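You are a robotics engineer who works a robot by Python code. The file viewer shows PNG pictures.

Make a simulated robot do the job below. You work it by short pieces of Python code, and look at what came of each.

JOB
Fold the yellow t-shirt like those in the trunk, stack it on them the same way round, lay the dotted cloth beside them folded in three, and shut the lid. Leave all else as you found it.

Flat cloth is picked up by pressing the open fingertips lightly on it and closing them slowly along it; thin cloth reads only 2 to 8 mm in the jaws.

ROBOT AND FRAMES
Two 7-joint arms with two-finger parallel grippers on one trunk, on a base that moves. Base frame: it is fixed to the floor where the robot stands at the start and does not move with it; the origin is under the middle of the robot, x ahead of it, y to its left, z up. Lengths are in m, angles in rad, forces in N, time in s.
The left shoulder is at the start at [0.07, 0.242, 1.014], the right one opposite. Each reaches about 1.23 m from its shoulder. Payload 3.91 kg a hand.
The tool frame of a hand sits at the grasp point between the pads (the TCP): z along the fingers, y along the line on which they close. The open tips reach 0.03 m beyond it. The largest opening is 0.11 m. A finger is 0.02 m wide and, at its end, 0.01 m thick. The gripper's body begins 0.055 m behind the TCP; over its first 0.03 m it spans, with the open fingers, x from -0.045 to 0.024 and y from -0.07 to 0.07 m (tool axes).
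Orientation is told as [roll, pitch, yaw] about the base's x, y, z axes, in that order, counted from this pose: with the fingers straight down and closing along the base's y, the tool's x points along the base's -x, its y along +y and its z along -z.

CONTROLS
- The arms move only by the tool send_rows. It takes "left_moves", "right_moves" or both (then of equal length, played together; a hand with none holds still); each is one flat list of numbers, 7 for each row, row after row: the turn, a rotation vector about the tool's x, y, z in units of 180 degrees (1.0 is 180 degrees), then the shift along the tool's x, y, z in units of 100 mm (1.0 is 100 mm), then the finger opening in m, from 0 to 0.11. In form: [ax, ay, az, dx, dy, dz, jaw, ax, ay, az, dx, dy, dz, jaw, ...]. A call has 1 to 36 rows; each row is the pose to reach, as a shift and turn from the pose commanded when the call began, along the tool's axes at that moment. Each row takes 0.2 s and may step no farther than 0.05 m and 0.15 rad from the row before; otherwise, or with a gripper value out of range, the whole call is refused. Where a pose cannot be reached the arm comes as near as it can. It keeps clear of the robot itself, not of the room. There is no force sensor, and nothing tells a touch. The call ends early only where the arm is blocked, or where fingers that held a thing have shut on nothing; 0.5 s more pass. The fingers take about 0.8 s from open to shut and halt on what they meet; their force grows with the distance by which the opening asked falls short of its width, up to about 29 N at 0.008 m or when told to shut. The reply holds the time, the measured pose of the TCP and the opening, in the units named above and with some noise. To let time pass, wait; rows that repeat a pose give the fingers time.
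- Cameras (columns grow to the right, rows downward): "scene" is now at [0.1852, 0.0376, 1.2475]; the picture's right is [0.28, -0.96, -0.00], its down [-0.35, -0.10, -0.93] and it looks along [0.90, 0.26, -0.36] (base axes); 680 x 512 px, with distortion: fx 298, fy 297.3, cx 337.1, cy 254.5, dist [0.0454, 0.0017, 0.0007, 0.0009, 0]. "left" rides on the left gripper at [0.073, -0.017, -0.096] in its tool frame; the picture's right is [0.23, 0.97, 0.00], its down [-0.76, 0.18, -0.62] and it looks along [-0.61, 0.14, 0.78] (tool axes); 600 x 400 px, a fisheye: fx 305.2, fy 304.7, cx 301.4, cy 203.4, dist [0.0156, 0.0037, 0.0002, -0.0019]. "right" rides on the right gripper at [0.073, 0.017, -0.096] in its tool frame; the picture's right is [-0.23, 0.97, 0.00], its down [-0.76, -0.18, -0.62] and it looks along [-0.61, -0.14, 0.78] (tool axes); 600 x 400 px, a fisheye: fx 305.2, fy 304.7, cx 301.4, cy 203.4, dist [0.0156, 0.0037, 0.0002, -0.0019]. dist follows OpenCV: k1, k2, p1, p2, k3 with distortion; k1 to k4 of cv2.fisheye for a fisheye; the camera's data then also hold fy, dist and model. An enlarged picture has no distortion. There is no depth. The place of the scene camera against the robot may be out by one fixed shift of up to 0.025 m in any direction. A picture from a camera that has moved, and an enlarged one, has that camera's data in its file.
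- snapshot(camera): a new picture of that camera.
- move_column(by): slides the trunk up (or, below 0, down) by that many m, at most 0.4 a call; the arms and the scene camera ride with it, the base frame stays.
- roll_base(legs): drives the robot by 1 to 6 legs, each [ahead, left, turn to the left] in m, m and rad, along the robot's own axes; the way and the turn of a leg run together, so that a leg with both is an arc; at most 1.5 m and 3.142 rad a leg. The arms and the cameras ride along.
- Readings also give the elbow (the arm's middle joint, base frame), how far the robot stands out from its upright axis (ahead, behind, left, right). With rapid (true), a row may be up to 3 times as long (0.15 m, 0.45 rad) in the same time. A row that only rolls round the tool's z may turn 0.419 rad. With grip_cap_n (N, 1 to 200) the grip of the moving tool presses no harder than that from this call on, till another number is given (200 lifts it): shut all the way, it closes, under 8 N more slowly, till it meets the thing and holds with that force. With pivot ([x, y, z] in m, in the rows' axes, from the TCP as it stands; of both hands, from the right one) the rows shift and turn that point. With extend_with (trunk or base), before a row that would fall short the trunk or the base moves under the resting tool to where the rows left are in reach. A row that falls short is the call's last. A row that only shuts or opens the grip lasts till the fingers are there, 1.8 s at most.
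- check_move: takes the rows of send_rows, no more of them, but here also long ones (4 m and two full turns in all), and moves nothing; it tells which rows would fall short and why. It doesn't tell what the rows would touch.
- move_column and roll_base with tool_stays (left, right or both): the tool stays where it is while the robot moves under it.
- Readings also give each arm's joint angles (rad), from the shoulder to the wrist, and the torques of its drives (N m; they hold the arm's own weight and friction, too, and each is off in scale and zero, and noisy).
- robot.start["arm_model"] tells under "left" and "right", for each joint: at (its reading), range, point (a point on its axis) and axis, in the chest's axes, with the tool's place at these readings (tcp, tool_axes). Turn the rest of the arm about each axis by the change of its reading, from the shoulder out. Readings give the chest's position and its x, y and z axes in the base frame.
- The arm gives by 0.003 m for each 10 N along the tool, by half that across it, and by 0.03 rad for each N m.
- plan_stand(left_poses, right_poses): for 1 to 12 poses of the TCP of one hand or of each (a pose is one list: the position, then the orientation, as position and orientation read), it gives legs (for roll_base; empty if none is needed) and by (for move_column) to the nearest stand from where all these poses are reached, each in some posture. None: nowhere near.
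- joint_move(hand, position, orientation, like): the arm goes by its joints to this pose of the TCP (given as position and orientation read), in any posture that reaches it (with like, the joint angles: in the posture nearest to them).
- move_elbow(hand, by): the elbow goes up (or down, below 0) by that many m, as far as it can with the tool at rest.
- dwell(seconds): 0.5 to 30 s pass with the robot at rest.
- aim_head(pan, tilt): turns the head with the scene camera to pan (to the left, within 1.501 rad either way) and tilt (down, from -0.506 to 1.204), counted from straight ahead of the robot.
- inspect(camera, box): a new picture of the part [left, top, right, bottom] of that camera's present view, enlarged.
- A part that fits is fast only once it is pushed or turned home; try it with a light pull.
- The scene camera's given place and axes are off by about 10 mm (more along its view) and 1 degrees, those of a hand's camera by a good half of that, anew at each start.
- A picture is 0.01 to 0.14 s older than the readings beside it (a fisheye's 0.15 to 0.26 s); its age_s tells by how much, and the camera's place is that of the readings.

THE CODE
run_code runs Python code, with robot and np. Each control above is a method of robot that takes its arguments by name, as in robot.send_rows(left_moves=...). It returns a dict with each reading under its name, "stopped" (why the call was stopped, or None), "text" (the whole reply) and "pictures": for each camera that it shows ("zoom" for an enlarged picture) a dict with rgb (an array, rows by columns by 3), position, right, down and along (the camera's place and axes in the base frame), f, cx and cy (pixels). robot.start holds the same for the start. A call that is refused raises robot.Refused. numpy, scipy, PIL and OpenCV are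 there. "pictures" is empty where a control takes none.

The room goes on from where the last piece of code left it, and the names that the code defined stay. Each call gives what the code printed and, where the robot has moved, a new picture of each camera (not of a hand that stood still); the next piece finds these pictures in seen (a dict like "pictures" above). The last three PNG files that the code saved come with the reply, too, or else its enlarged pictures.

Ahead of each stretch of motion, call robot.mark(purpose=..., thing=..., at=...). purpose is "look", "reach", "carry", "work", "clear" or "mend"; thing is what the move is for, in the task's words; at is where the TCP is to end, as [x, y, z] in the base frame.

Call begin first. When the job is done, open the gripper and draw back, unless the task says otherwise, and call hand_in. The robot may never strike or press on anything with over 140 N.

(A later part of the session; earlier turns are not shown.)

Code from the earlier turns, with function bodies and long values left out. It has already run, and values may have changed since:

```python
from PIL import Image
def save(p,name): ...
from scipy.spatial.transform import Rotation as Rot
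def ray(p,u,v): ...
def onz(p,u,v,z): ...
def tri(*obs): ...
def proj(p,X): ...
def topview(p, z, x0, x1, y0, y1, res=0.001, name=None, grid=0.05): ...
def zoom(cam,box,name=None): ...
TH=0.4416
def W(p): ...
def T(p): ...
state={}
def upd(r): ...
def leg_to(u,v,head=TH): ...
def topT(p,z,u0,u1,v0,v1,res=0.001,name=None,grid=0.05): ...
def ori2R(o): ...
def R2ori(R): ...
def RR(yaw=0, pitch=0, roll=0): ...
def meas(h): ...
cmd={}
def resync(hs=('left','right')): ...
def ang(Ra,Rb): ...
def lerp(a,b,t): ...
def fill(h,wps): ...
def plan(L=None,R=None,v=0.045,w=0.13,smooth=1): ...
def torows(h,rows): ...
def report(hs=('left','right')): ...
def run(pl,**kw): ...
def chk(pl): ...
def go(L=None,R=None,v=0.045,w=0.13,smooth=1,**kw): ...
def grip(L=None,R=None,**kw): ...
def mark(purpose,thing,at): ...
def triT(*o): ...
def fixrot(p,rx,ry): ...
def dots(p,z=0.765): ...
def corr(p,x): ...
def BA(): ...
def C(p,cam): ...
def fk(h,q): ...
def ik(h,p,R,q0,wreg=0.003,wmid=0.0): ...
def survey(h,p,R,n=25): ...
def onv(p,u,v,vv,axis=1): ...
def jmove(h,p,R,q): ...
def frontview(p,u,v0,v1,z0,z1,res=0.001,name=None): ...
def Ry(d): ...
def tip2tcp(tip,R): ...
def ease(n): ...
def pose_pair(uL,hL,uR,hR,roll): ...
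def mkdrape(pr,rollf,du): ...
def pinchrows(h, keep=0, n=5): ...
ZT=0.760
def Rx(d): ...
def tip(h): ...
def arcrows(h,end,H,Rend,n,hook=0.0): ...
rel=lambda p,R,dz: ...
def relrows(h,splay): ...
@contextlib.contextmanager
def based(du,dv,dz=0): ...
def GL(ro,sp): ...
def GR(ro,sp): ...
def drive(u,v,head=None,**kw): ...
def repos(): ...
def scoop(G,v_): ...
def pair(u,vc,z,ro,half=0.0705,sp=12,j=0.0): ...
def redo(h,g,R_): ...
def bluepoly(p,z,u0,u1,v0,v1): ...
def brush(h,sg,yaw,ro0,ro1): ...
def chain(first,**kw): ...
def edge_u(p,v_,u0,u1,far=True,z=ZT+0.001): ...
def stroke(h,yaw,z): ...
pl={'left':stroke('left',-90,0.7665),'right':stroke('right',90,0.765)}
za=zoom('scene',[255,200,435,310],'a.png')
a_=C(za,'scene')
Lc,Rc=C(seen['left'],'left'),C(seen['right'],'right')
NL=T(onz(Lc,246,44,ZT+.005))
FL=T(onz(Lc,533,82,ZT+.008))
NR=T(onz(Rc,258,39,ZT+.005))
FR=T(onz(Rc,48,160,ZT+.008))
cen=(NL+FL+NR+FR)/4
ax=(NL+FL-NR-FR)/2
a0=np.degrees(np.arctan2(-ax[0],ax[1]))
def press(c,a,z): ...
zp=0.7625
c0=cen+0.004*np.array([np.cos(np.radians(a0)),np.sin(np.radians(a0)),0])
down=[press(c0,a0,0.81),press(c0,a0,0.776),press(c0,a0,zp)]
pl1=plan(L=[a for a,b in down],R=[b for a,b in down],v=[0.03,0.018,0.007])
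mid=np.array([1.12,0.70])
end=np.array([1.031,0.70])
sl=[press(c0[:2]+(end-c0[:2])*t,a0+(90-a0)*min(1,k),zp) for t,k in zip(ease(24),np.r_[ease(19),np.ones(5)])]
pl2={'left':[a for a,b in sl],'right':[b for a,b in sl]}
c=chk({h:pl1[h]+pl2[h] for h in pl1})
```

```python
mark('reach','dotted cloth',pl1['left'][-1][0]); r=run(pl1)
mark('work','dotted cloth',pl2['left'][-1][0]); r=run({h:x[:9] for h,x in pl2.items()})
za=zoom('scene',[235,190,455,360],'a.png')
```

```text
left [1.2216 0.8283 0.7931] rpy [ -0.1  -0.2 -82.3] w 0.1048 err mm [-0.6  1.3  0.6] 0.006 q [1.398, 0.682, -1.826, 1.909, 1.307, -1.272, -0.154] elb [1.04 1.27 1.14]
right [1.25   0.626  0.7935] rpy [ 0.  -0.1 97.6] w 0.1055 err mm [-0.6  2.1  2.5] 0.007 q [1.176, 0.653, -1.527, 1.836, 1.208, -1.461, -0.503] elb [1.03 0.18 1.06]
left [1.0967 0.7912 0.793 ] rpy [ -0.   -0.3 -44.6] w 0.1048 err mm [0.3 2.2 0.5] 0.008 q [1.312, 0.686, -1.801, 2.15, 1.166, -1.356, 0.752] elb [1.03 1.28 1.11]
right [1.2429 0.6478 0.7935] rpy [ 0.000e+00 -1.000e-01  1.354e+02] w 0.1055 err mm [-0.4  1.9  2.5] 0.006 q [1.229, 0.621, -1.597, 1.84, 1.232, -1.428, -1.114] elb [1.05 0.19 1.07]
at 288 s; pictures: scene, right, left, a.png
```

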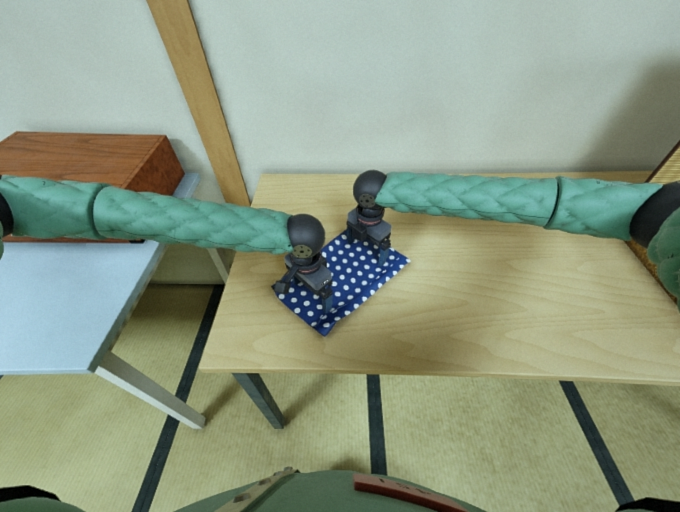

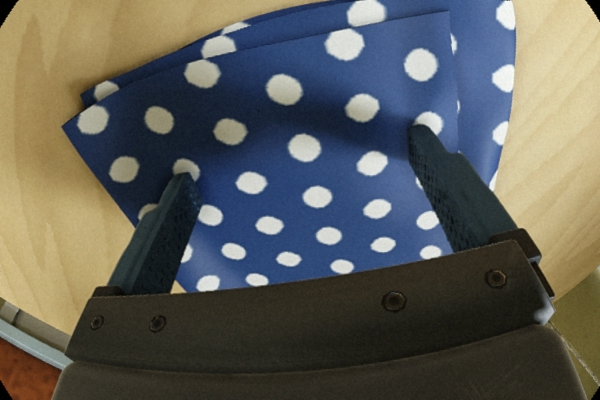

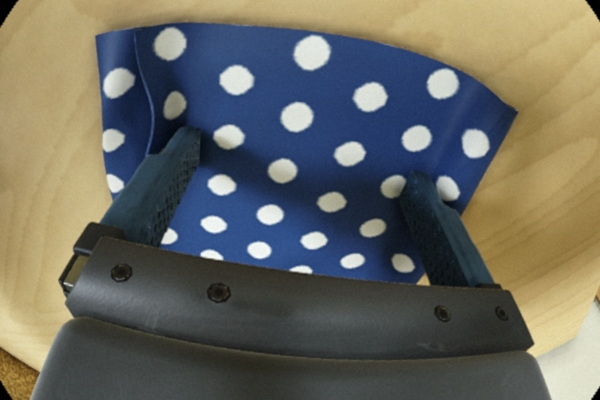

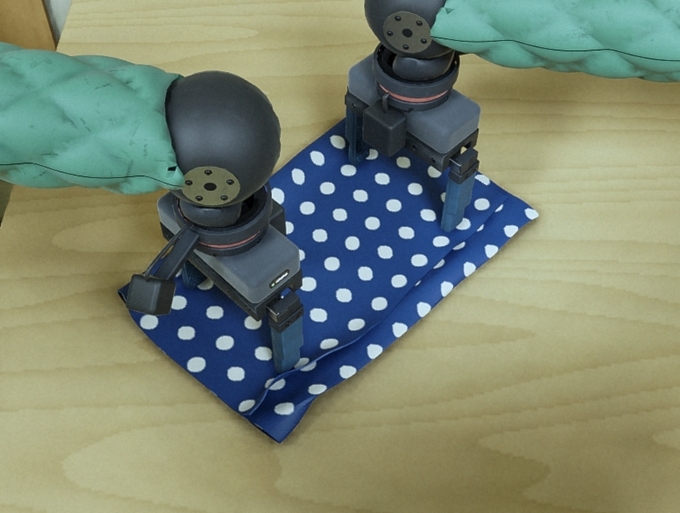

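```python
r=run({h:x[9:] for h,x in pl2.items()})
pL,pR=cmd['left'][0],cmd['right'][0]
mark('clear','dotted cloth',pL+[0,0.1,0.07])
pl=plan(L=[(pL+[0,0,0.03],),([0.935,0.80,0.86],RR(-45),0.1),([0.94,0.86,0.86],GL(0,6),0.1)],R=[(pR+[0,0,0.03],),([1.06,0.60,0.87],RR(135),0.1),([0.96,0.55,0.86],GR(0,6),0.1)],v=[0.015,0.035,0.035],w=0.14)
c=chk(pl)
if 'every row' in c['text']:
    r=run(pl)
    za=zoom('scene',[245,220,455,420],'a.png'); a_=C(za,'scene')
    _=topT(a_,ZT+.006,0.8,1.25,0.5,0.95,0.001,'b.png')
```

```text
left [0.9251 0.7021 0.7931] rpy [-0.1 -0.3 -0.2] w 0.1048 err mm [-0.9  2.1  0.6] 0.006 q [1.11, 0.496, -1.765, 2.356, 0.981, -1.583, 1.892] elb [1.05 1.19 1.  ]
right [1.1308 0.7029 0.7935] rpy [0.000e+00 1.000e-01 1.795e+02] w 0.1055 err mm [-0.2  2.9  2.5] 0.009 q [1.255, 0.571, -1.707, 2.037, 1.18, -1.424, -1.616] elb [1.06 0.21 1.08]
14 rows: left hand would fall short: row 11, 12, 13, 14 (row 11: joint 4 at its end (1 is at the shoulder); short by 0.011 m and 0.14 rad; the last pose is in reach with the trunk moved by 0.05 m; with extend_with the robot looks for a place from which the rows are in reach)
at 292 s; pictures: scene, right, left
```

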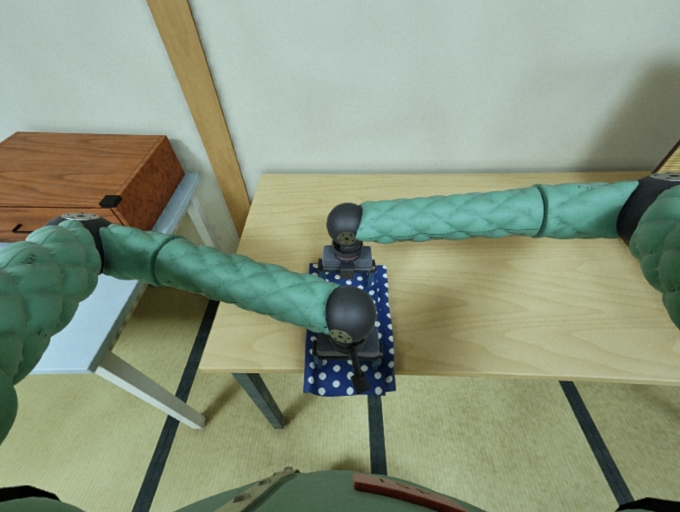

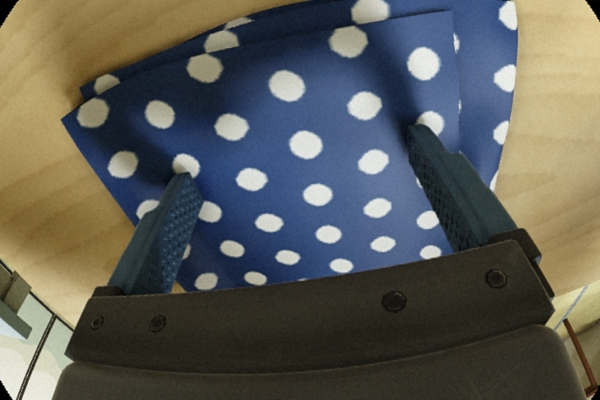

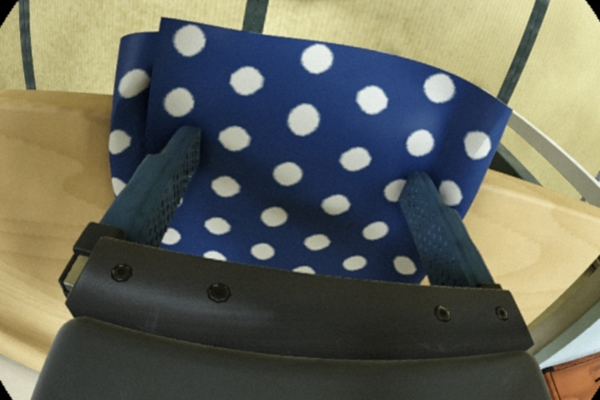

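```python
pL,pR=cmd['left'][0],cmd['right'][0]
mark('clear','dotted cloth',pL+[0,0,0.045])
r=go(L=[(pL+[0,0,0.045],)],R=[(pR+[0,0,0.045],)],v=0.018)
mark('reach','dotted cloth',[0.81,0.79,0.765])
r=drive(0.33,0.70,TH); repos()
RLg,RRg=GL(-85,12),GR(-85,12)
Lw=[([0.755,0.76,0.795],Ry(-14)@RR(-45,-4),0.1),([0.785,0.80,0.77],GL(-45,10),0.1),(tip2tcp([0.83,0.79,0.755],RLg),RLg,0.1)]
Rw=[([0.87,0.62,0.85],Ry(-8)@RR(135,-4),0.1),([0.80,0.59,0.80],GR(-42,10),0.1),(tip2tcp([0.83,0.615,0.755],RRg),RRg,0.1)]
pl=plan(L=Lw,R=Rw,v=0.035,w=0.13); c=chk(pl)
if 'every row' in c['text']:
    r=run(pl)
    za=zoom('scene',[270,180,420,320],'a.png')
```

```text
left [0.9247 0.7024 0.8375] rpy [ 0.  -0.2 -0.3] w 0.1048 err mm [-1.3  2.4  0. ] 0.007 q [1.157, 0.489, -1.712, 2.405, 1.066, -1.625, 1.922] elb [1.06 1.18 1.02]
right [1.1311 0.7021 0.8379] rpy [0.000e+00 1.000e-01 1.795e+02] w 0.1055 err mm [0.1 2.1 1.9] 0.009 q [1.297, 0.583, -1.67, 2.077, 1.237, -1.468, -1.606] elb [1.06 0.21 1.1 ]
base [0.328 0.698 0.   ] 0.431
left [0.719  0.6837 0.8354] rpy [-0.   0.3 -0.8] w 0.1048 err mm [ 7.6  8.4 -2.1] 0.007 q [1.155, 0.492, -1.71, 2.398, 1.072, -1.62, 1.913] elb [0.85 1.16 1.02]
right [0.9245 0.6812 0.8347] rpy [  0.   -0.2 178.9] w 0.1055 err mm [ 8.2  9.8 -1.3] 0.004 q [1.297, 0.581, -1.67, 2.07, 1.239, -1.466, -1.611] elb [0.85 0.19 1.1 ]
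20 rows: every row is in reach
left [0.797  0.7969 0.7585] rpy [  85.    -1.3 -101.9] w 0.1019 err mm [-3.7  0.7  0.9] 0.005 q [0.92, 0.752, -2.126, 2.272, -0.965, -1.623, 0.335] elb [0.72 1.29 0.96]
right [0.797  0.6087 0.7608] rpy [-85.3  -1.  102. ] w 0.0994 err mm [-3.8 -0.1  3.2] 0.004 q [0.6, 0.829, -1.754, 2.271, -1.056, -1.391, 0.185] elb [0.61 0.08 0.9 ]
at 299 s; pictures: scene, right, left, a.png
```

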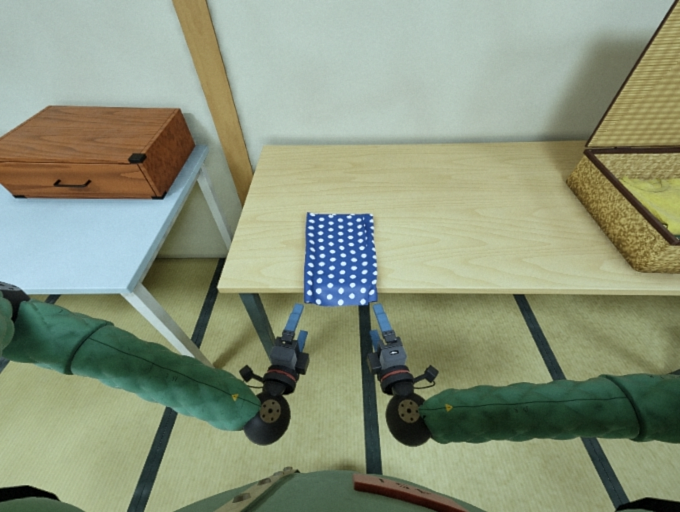

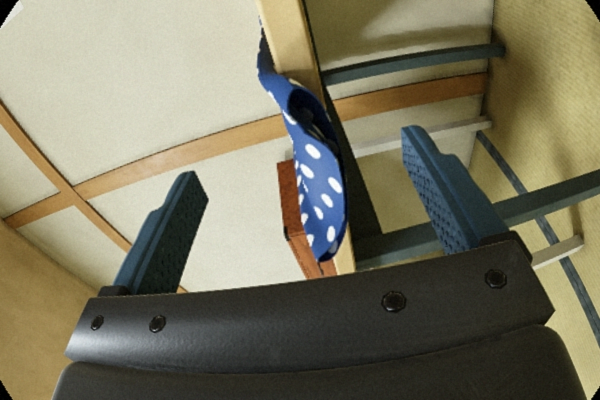

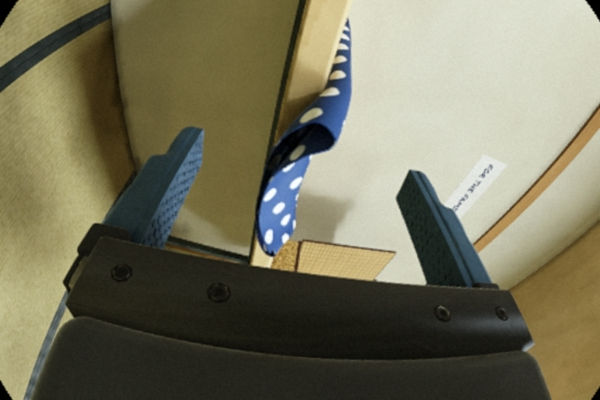

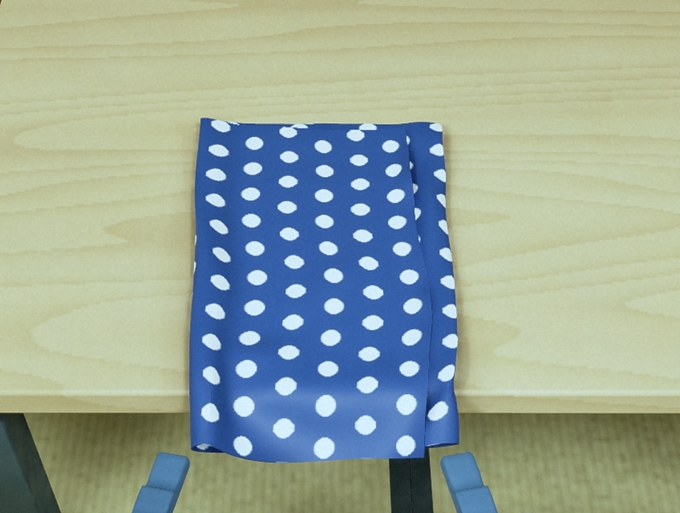

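```python
repos()
zb=zoom('left',[230,60,390,270],'a.png'); zc=zoom('right',[230,40,390,280],'b.png')
a_,Lc,Rc=C(za,'scene'),C(seen['left'],'left'),C(seen['right'],'right')
print('L corner',triT((a_,191,447),(Lc,335,137)),triT((a_,191,447),(Rc,322,261)))
print('R corner',triT((a_,459,443),(Rc,290,92)),triT((a_,459,443),(Lc,271,254)))
_=topT(a_,ZT+.0,0.8,1.25,0.5,0.95,0.001,'c.png')
```

```text
L corner (array([0.8635, 0.7857, 0.7721]), [0.0025, 0.0025]) (array([0.8667, 0.788 , 0.7699]), [0.0, 0.0])
R corner (array([0.878 , 0.6047, 0.7553]), [0.0017, 0.0017]) (array([0.8801, 0.6031, 0.7542]), [0.0003, 0.0003])
at 299 s; pictures: a.png, b.png, c.png
```

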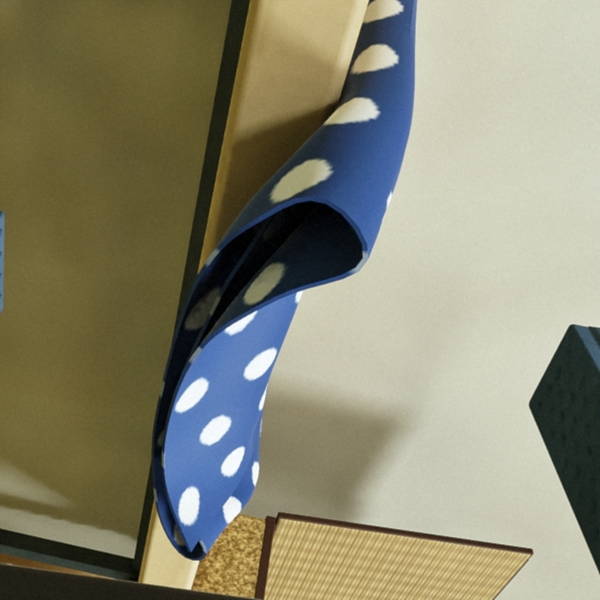

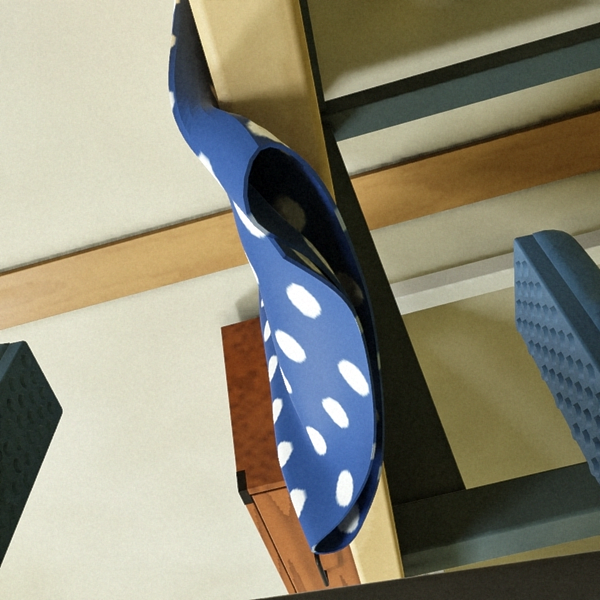

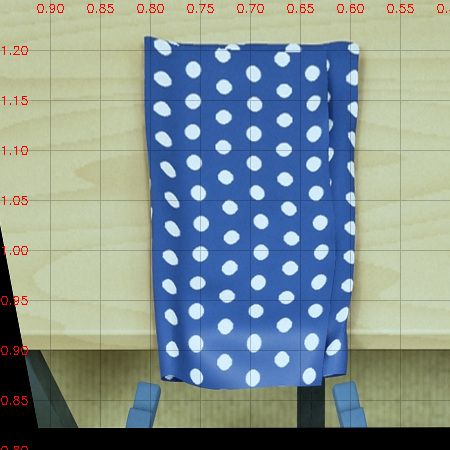

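```python
def scoop2(G,v_):
    R_=G(-88,12)
    def P(u,zl,zu): return (tip2tcp([u,v_,(zl+zu)/2],R_),R_,zu-zl)
    ins=[P(0.86,0.703,0.803),P(0.917,0.706,0.801)]
    cl=[P(0.913,0.715,0.799),P(0.907,0.724,0.795),P(0.903,0.734,0.789),P(0.903,0.743,0.782),P(0.903,0.750,0.775),P(0.903,0.755,0.769)]
    return ins,cl
iL,cL=scoop2(GL,0.761); iR,cR=scoop2(GR,0.640)
pl=plan(L=iL,R=iR,v=[0.022,0.018],w=0.1); pl={'left':pl['left']+cL,'right':pl['right']+cR}
c=chk(pl)
if 'every row' in c['text']:
    mark('reach','dotted cloth',cL[-1][0]); r=run(pl)
    za=zoom('scene',[270,200,420,340],'a.png')
```

```text
12 rows: every row is in reach
left [0.8751 0.7673 0.7632] rpy [  88.    -0.3 -101.9] w 0.0139 err mm [1.4 0.1 0.2] 0.003 q [0.972, 0.695, -2.046, 2.169, -0.897, -1.557, 0.344] elb [0.75 1.26 0.97]
right [0.8725 0.632  0.7648] rpy [-88.   -0.6 102. ] w 0.0142 err mm [-1.2 -1.7  1.8] 0.003 q [0.665, 0.766, -1.693, 2.173, -0.998, -1.333, 0.195] elb [0.65 0.11 0.9 ]
at 307 s; pictures: scene, right, left, a.png
```

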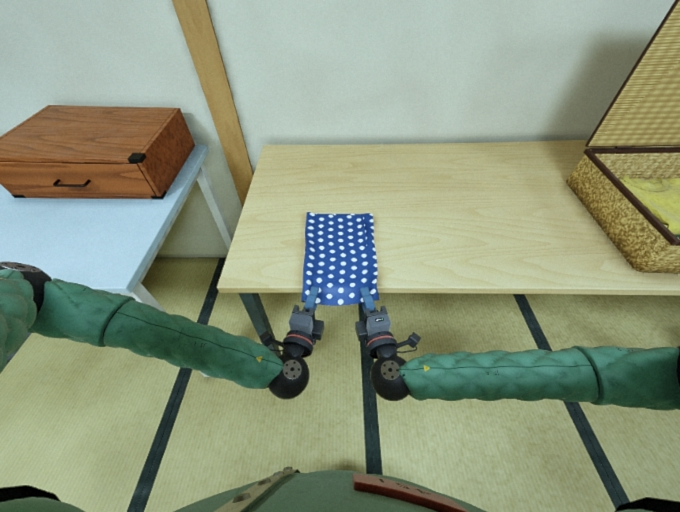

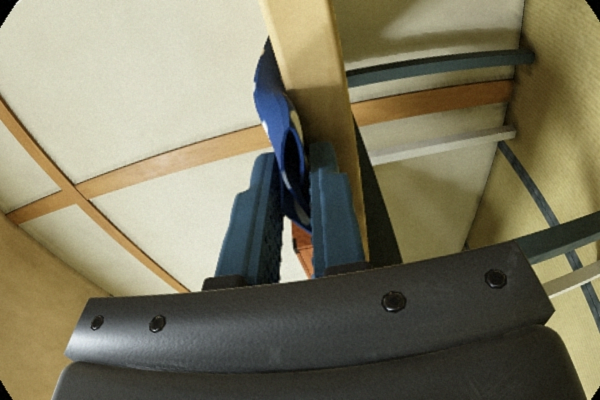

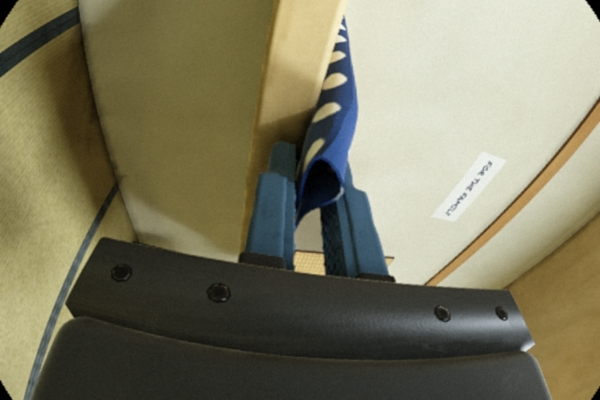

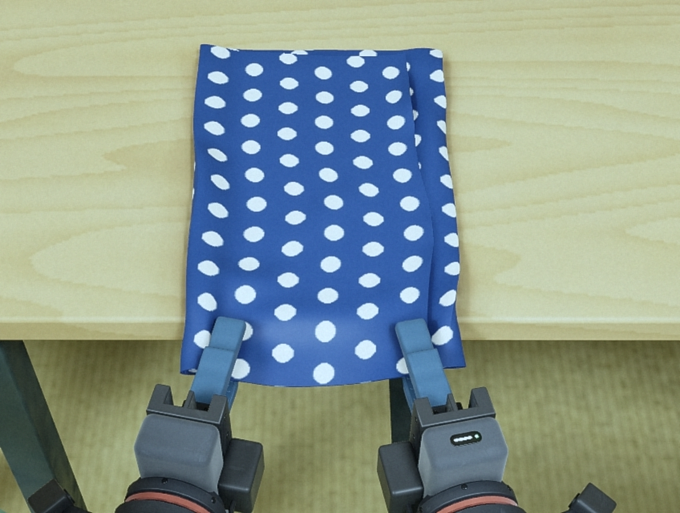

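```python
mark('work','dotted cloth',cL[-1][0])
r=grip(L=0.0,R=0.0)
if min(state['left_width'],state['right_width'])>0.002:
    hf=0.0635; vc=0.7005
    wp=[pair(0.904,vc,0.795,-82,0.062),pair(0.925,vc,0.87,-62,hf),pair(0.975,vc,0.955,-40,hf),pair(1.045,vc,1.025,-20,hf),pair(1.09,vc,1.10,-7,hf),pair(1.10,vc,1.21,0,hf)]
    pl=plan(L=[a for a,b in wp],R=[b for a,b in wp],v=0.028,w=0.11); c=chk(pl)
    if 'every row' in c['text']:
        mark('carry','dotted cloth',[1.02,-0.40,0.85]); r=run(pl)
        za=zoom('scene',[260,40,430,260],'a.png')
```

```text
left [0.8748 0.7672 0.7637] rpy [  87.8   -0.3 -101.9] w 0.0041 err mm [ 1.1 -0.   0.7] 0.005 q [0.97, 0.696, -2.046, 2.171, -0.895, -1.555, 0.342] elb [0.75 1.26 0.97]
right [0.872  0.6318 0.7649] rpy [-88.   -0.6 102. ] w 0.0036 err mm [-1.7 -1.9  1.9] 0.003 q [0.675, 0.764, -1.705, 2.173, -0.995, -1.34, 0.201] elb [0.65 0.11 0.9 ]
20 rows: every row is in reach
left [1.0996 0.7706 1.2406] rpy [ -0.1 -12.3 -90.1] w 0.004 err mm [-0.4  0.3  1.3] 0.006 q [1.756, 0.644, -1.424, 1.742, 1.847, -1.599, -0.424] elb [0.85 1.24 1.32]
right [1.0968 0.6304 1.2429] rpy [ -0.2 -12.3  90. ] w 0.0036 err mm [-3.2 -0.3  3.6] 0.007 q [1.552, 0.581, -1.141, 1.742, 1.703, -1.782, -0.387] elb [0.87 0.19 1.23]
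at 316 s; pictures: scene, right, left, a.png
```

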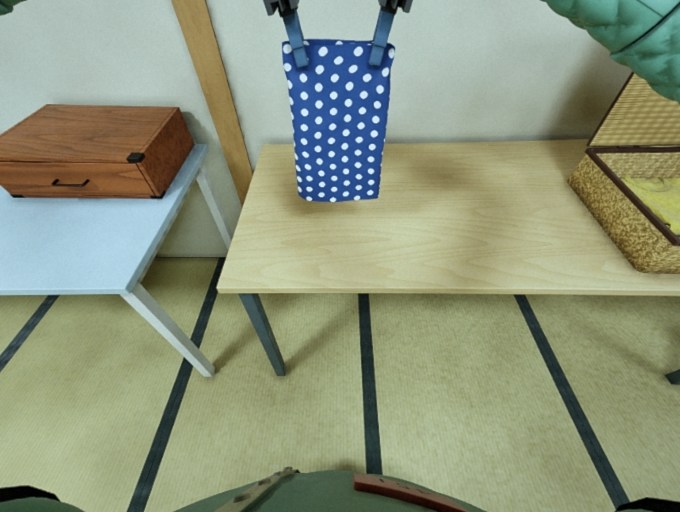

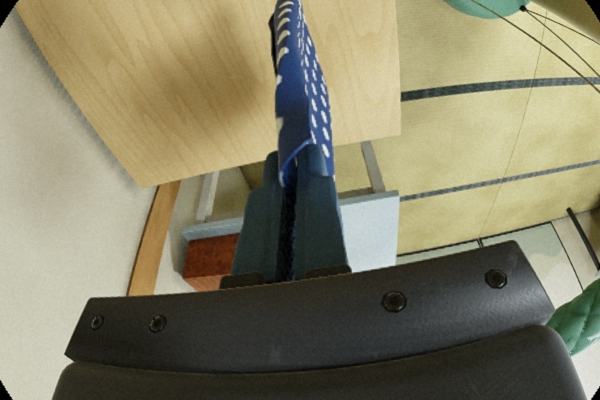

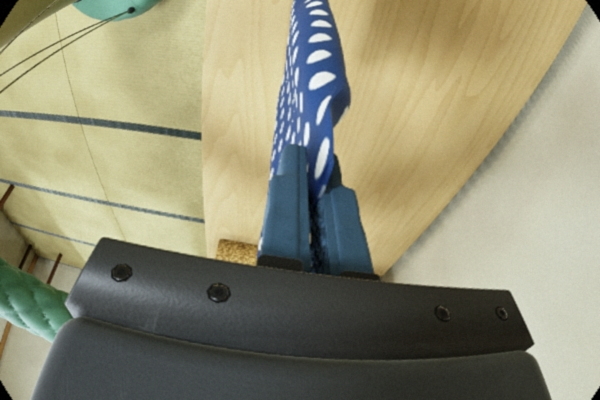

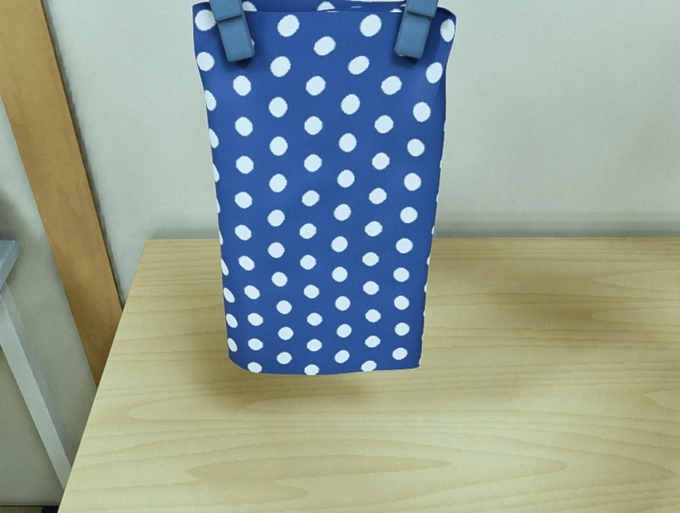

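```python
a_=C(za,'scene')
print([onv(a_,*uv,1.095,0) for uv in((232,366),(420,367))])
r=drive(0.40,-0.46,TH-0.03); repos()
r=upd(robot.aim_head(pan=0.0,tilt=0.68))
za=zoom('scene',[200,90,470,390],'a.png')
```

```text
[array([1.095 , 0.805 , 0.9127]), array([1.095 , 0.5985, 0.9117])]
base [ 0.393 -0.457  0.   ] 0.393
left [ 1.1658 -0.4183  1.2406] rpy [ -0.1 -12.3 -92.2] w 0.004 err mm [-1.1 -4.1  1.3] 0.006 q [1.756, 0.644, -1.424, 1.744, 1.847, -1.599, -0.424] elb [0.93 0.06 1.32]
right [ 1.1574 -0.558   1.2429] rpy [ -0.1 -12.1  88.2] w 0.0036 err mm [-4.2 -4.4  3.6] 0.007 q [1.552, 0.581, -1.143, 1.742, 1.705, -1.785, -0.391] elb [ 0.91 -0.99  1.24]
at 326 s; pictures: scene, right, left, a.png
```

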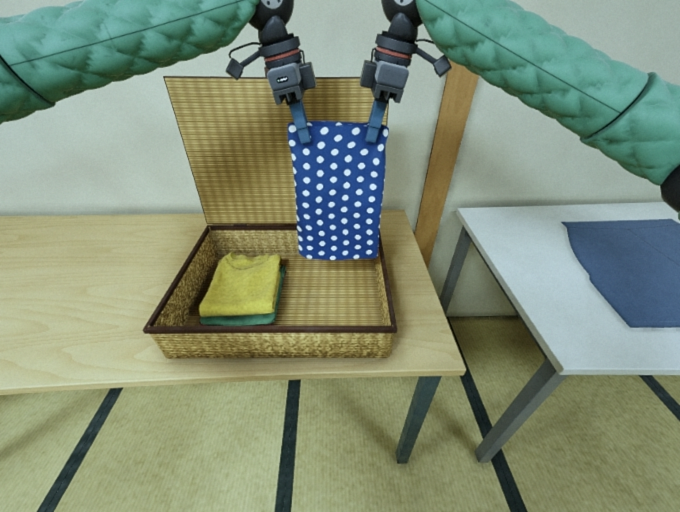

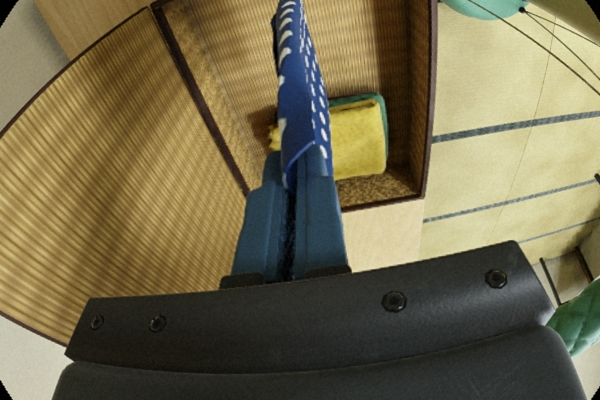

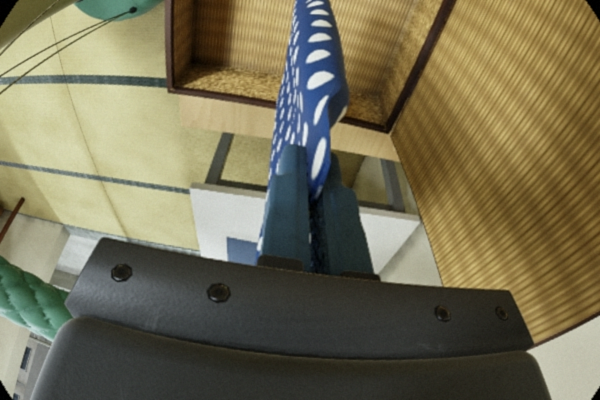

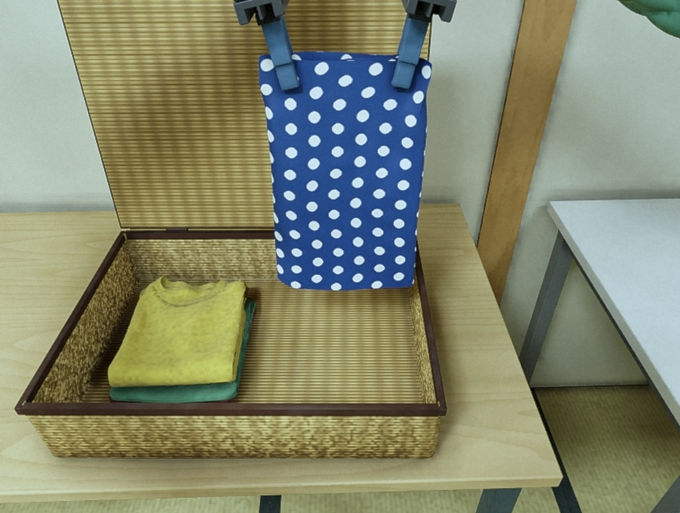

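```python
a_,Lc,Rc=C(za,'scene'),C(seen['left'],'left'),C(seen['right'],'right')
print('FR outer',triT((a_,446,410),(Lc,167,92)),'BR',T(onz(Lc,389,132,0.88)).round(3),'FL',triT((a_,15,409),(Rc,426,197)))
print('floor FR',T(onz(Lc,188,65,0.766)).round(3),'floor BR',T(onz(Lc,380,92,0.766)).round(3))
print('green near R',triT((a_,237,395),(Rc,384,99)),'red/green far R',T(onz(a_,256,300,0.80)).round(3))
ims=[topT(p,0.88,0.9,1.42,-0.68,-0.25,0.001,None) for p in (Lc,Rc,a_)]
Image.fromarray(np.hstack(ims)).save('a.png')
ims=[topT(p,0.767,0.9,1.42,-0.68,-0.25,0.001,None) for p in (Lc,Rc,a_)]
Image.fromarray(np.hstack(ims)).save('b.png')
```

```text
FR outer (array([ 0.9432, -0.6052,  0.883 ]), [0.0001, 0.0001]) BR [ 1.343 -0.619  0.88 ] FL (array([ 0.9613, -0.0627,  0.8828]), [0.0018, 0.0018])
floor FR [ 0.942 -0.609  0.766] floor BR [ 1.337 -0.601  0.766]
green near R (array([ 1.0321, -0.318 ,  0.8144]), [0.0053, 0.0053]) red/green far R [ 1.251 -0.328  0.8  ]
at 326 s; pictures: a.png, b.png
```

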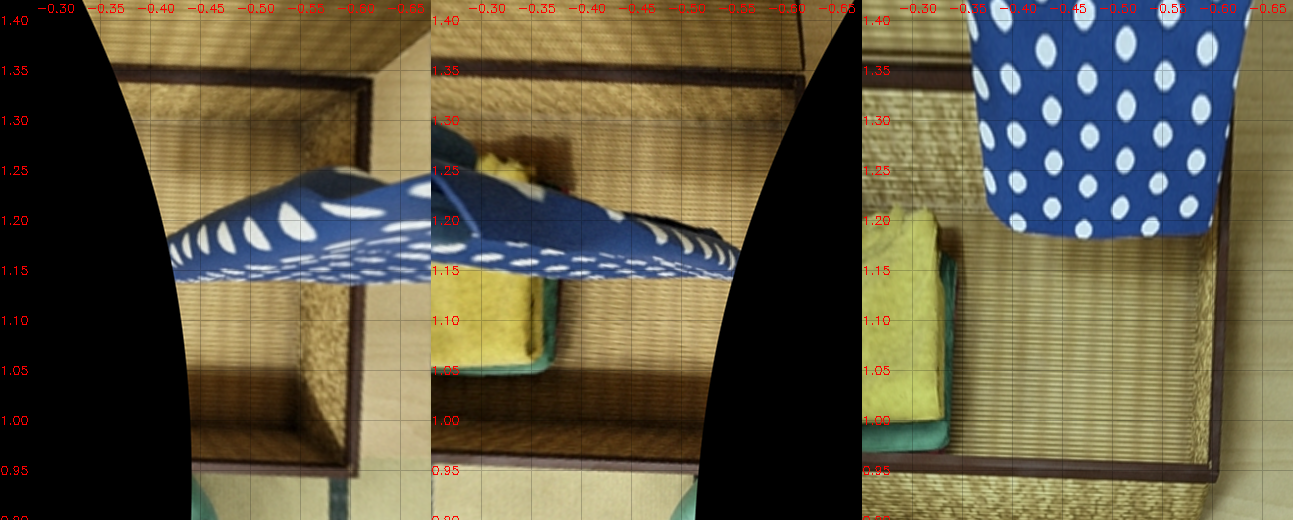

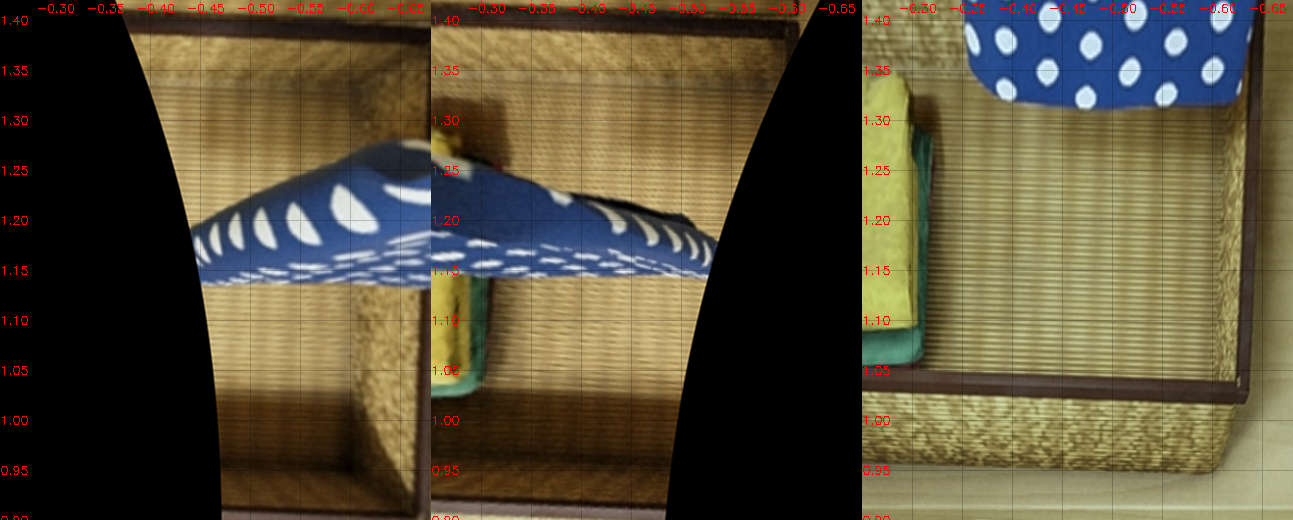

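```python
ZF=0.767; YW=-2.2
Qy=Rot.from_euler('z',np.radians(YW)).as_matrix(); CT=np.array([1.146,-0.464,0])
def pairT(u,z,ro,j=0.0,hf=0.0635,spL=12,spR=12,dv=0.0):
    out=[]
    for G,sg,sp in ((GL,1,spL),(GR,-1,spR)):
        R_=Qy@G(ro,sp); t_=CT+Qy@np.array([u-CT[0],sg*hf+dv,z]); out.append((tip2tcp(t_,R_),R_,j))
    return out
wp=[pairT(1.235,1.19,-4),pairT(1.27,1.12,-8),pairT(1.293,1.075,-10)]
pl=plan(L=[a for a,b in wp],R=[b for a,b in wp],v=[0.018,0.018,0.012]); c=chk(pl)
if 'every row' in c['text']:
    r=run(pl)
    za=zoom('scene',[250,140,420,340],'a.png'); a_=C(za,'scene')
    _=topT(a_,ZF+0.01,0.9,1.42,-0.68,-0.25,0.001,'b.png')
```

```text
13 rows: every row is in reach
left [ 1.2907 -0.4015  1.1034] rpy [  9.9 -12.3 -94.2] w 0.004 err mm [ 0.2 -1.8 -0.5] 0.010 q [1.607, 0.613, -1.496, 1.573, 1.578, -1.388, -0.62] elb [0.95 0.04 1.25]
right [ 1.285  -0.5405  1.1055] rpy [-10.2 -11.9  90.3] w 0.0036 err mm [-0.2 -1.4  1.6] 0.007 q [1.436, 0.501, -1.237, 1.546, 1.405, -1.555, -0.6] elb [ 0.93 -0.96  1.17]
at 330 s; pictures: scene, right, left, a.png, b.png
```

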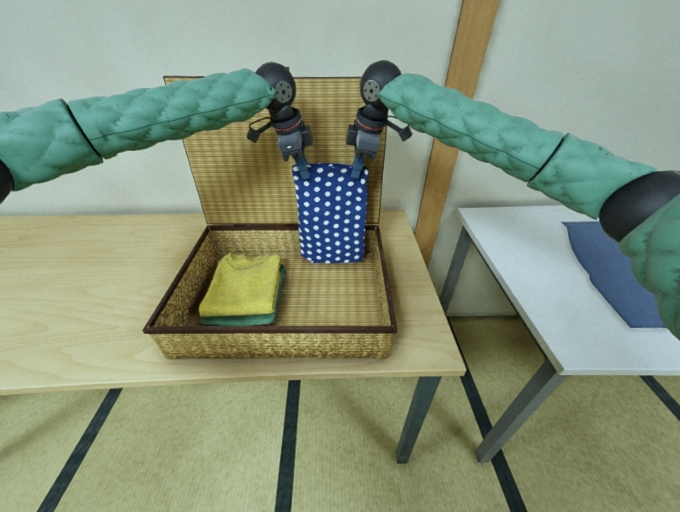

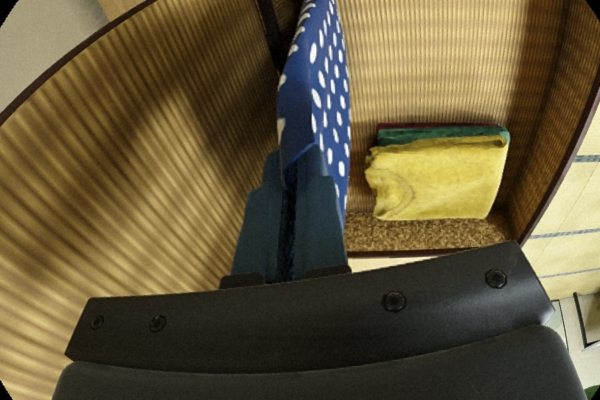

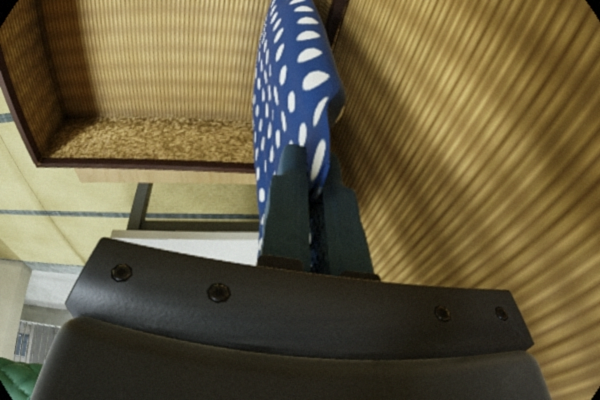

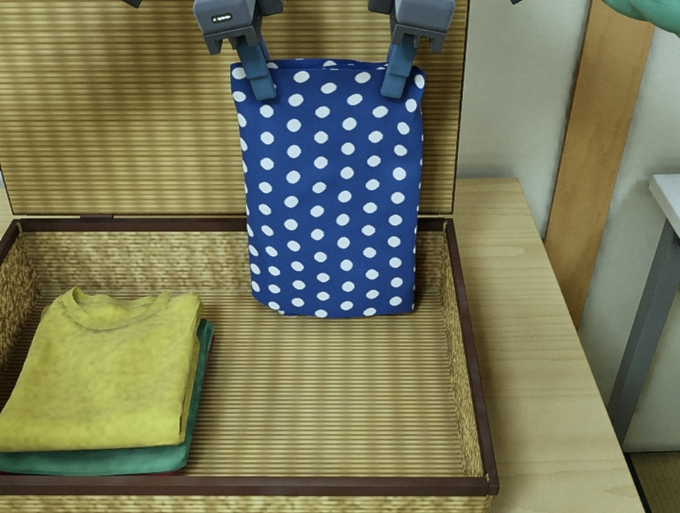

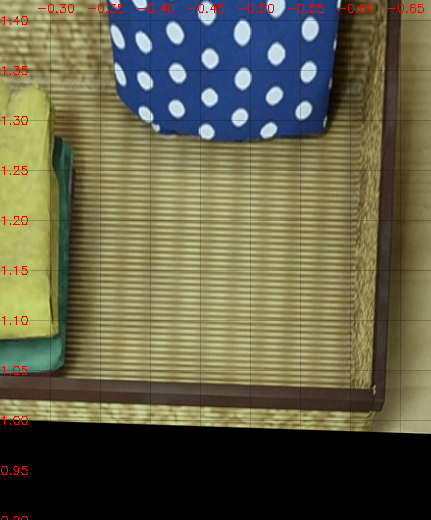

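```python
seq=[(1.306,0.296,-11),(1.302,0.282,-13),(1.275,0.255,-18),(1.225,0.212,-23),(1.175,0.168,-24),(1.125,0.124,-19),(1.085,0.088,-10),(1.058,0.064,0),(1.040,0.046,7)]
wp=[pairT(u,ZF+h,ro) for u,h,ro in seq]
pl=plan(L=[a for a,b in wp],R=[b for a,b in wp],v=0.017,w=0.09); c=chk(pl)
if 'every row' in c['text']:
    mark('carry','dotted cloth',wp[-1][0][0]); r=run(pl)
    za=zoom('scene',[250,200,420,360],'a.png'); a_=C(za,'scene')
    _=topT(a_,ZF+0.005,0.9,1.42,-0.68,-0.25,0.001,'b.png')
```

```text
23 rows: every row is in reach
left [ 1.046  -0.3935  0.8426] rpy [ -7.1 -12.2 -90.9] w 0.004 err mm [-0.4 -3.1  0.5] 0.006 q [1.34, 0.761, -1.677, 1.984, 1.487, -1.23, -0.347] elb [0.89 0.11 1.13]
right [ 1.041  -0.532   0.8426] rpy [  7.1 -12.2  86.6] w 0.0036 err mm [ 0.  -2.3  0.5] 0.007 q [1.11, 0.667, -1.396, 1.955, 1.37, -1.429, -0.33] elb [ 0.84 -1.03  1.03]
at 336 s; pictures: scene, right, left, a.png, b.png
```

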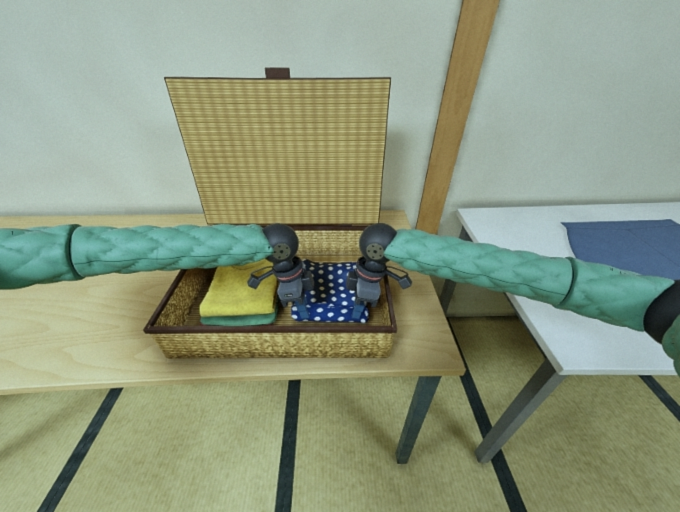

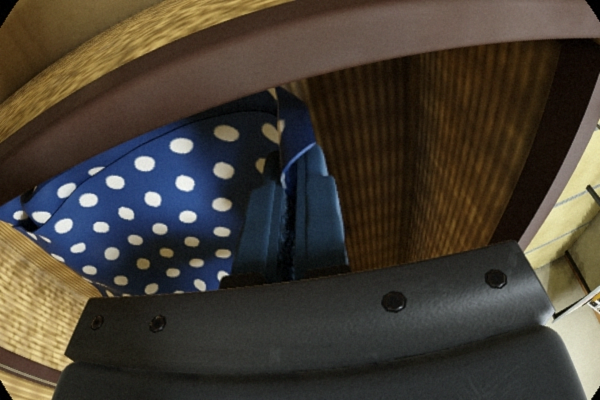

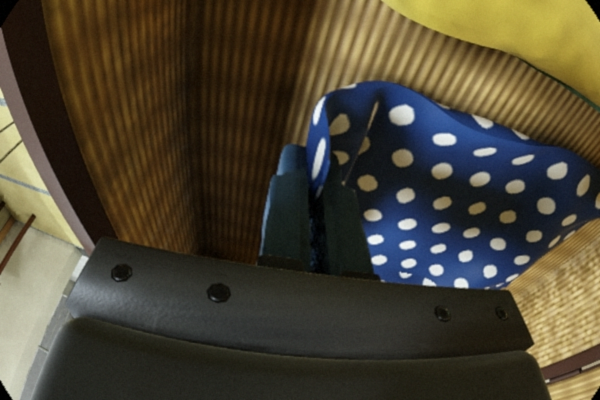

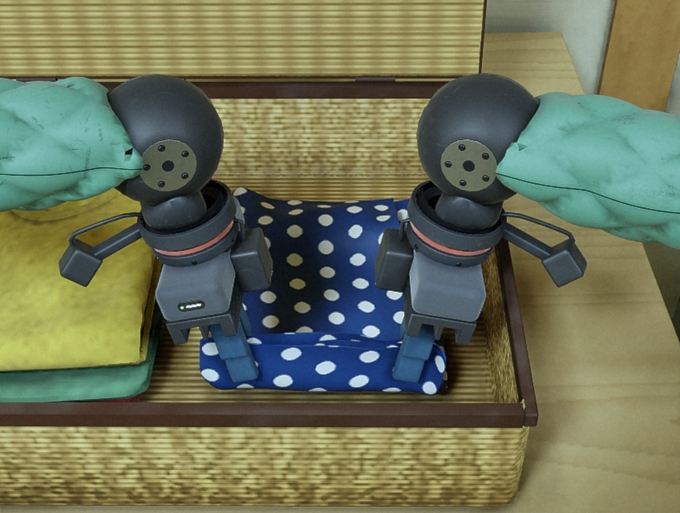

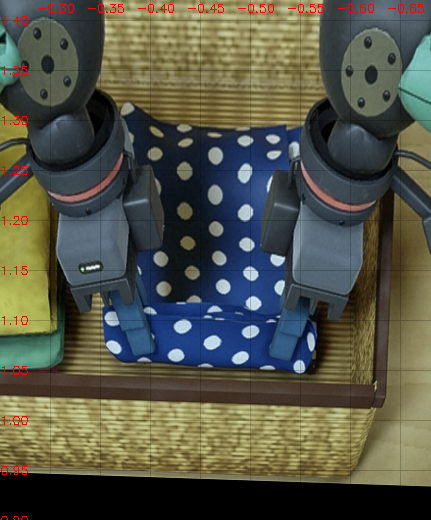

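```python
zb=zoom('left',[420,100,600,300],'a.png'); zc=zoom('right',[0,130,200,310],'b.png'); zd=zoom('scene',[290,245,380,295],'c.png')
```

```text
at 336 s; pictures: a.png, b.png, c.png
```

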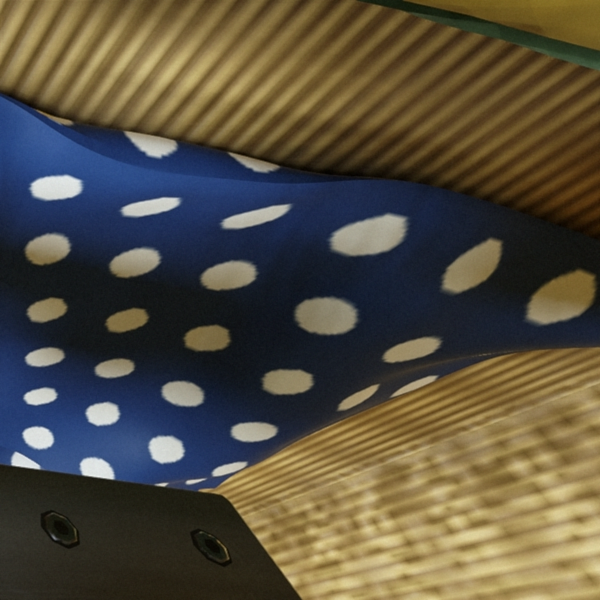

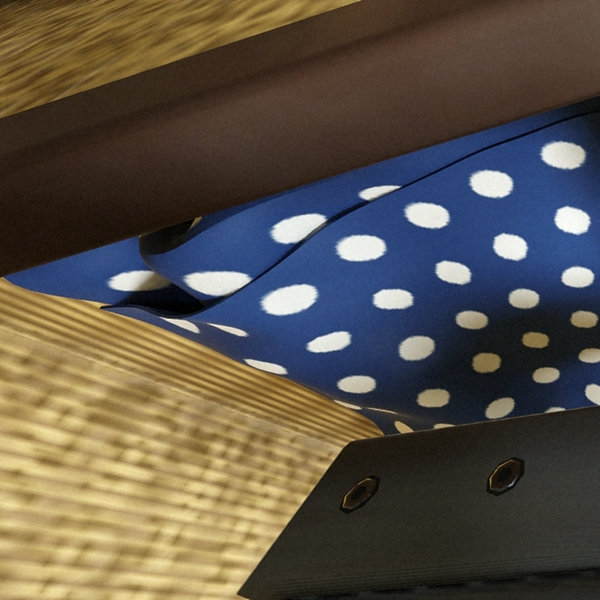

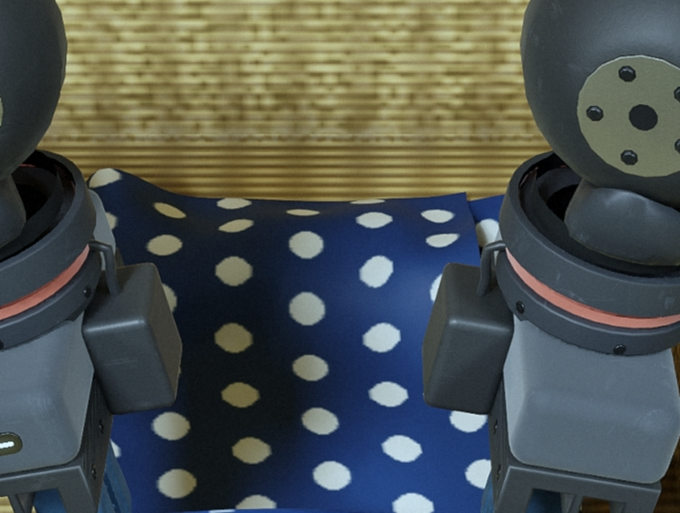

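```python
seq=[(1.036,0.043,10,0.016,11),(1.029,0.037,14,0.026,8),(1.018,0.031,19,0.026,4),(1.005,0.028,24,0.024,1),(0.993,0.028,28,0.02,0),(0.993,0.042,28,0.02,0),(1.004,0.07,24,0.02,0),(1.03,0.10,18,0.02,2),(1.07,0.125,12,0.02,5),(1.11,0.14,7,0.02,8)]
wp=[pairT(u,ZF+h,ro,j,spR=sp) for u,h,ro,j,sp in seq]
pl={'left':[a for a,b in wp],'right':[b for a,b in wp]}; c=chk(pl)
if 'every row' in c['text']:
    mark('clear','dotted cloth',wp[-1][0][0]); r=run(pl)
    za=zoom('scene',[250,200,420,360],'a.png'); a_=C(za,'scene')
```

```text
10 rows: every row is in reach
left [ 1.1161 -0.3953  0.9363] rpy [ -7.4 -12.3 -90.8] w 0.02 err mm [-0.2 -2.3  0.2] 0.008 q [1.452, 0.728, -1.607, 1.873, 1.648, -1.339, -0.435] elb [0.91 0.09 1.18]
right [ 1.1102 -0.5317  0.9378] rpy [ 7.  -7.7 87.2] w 0.0194 err mm [-0.9 -1.3  1.3] 0.008 q [1.255, 0.599, -1.349, 1.84, 1.484, -1.588, -0.367] elb [ 0.89 -1.    1.09]
at 339 s; pictures: scene, right, left, a.png
```

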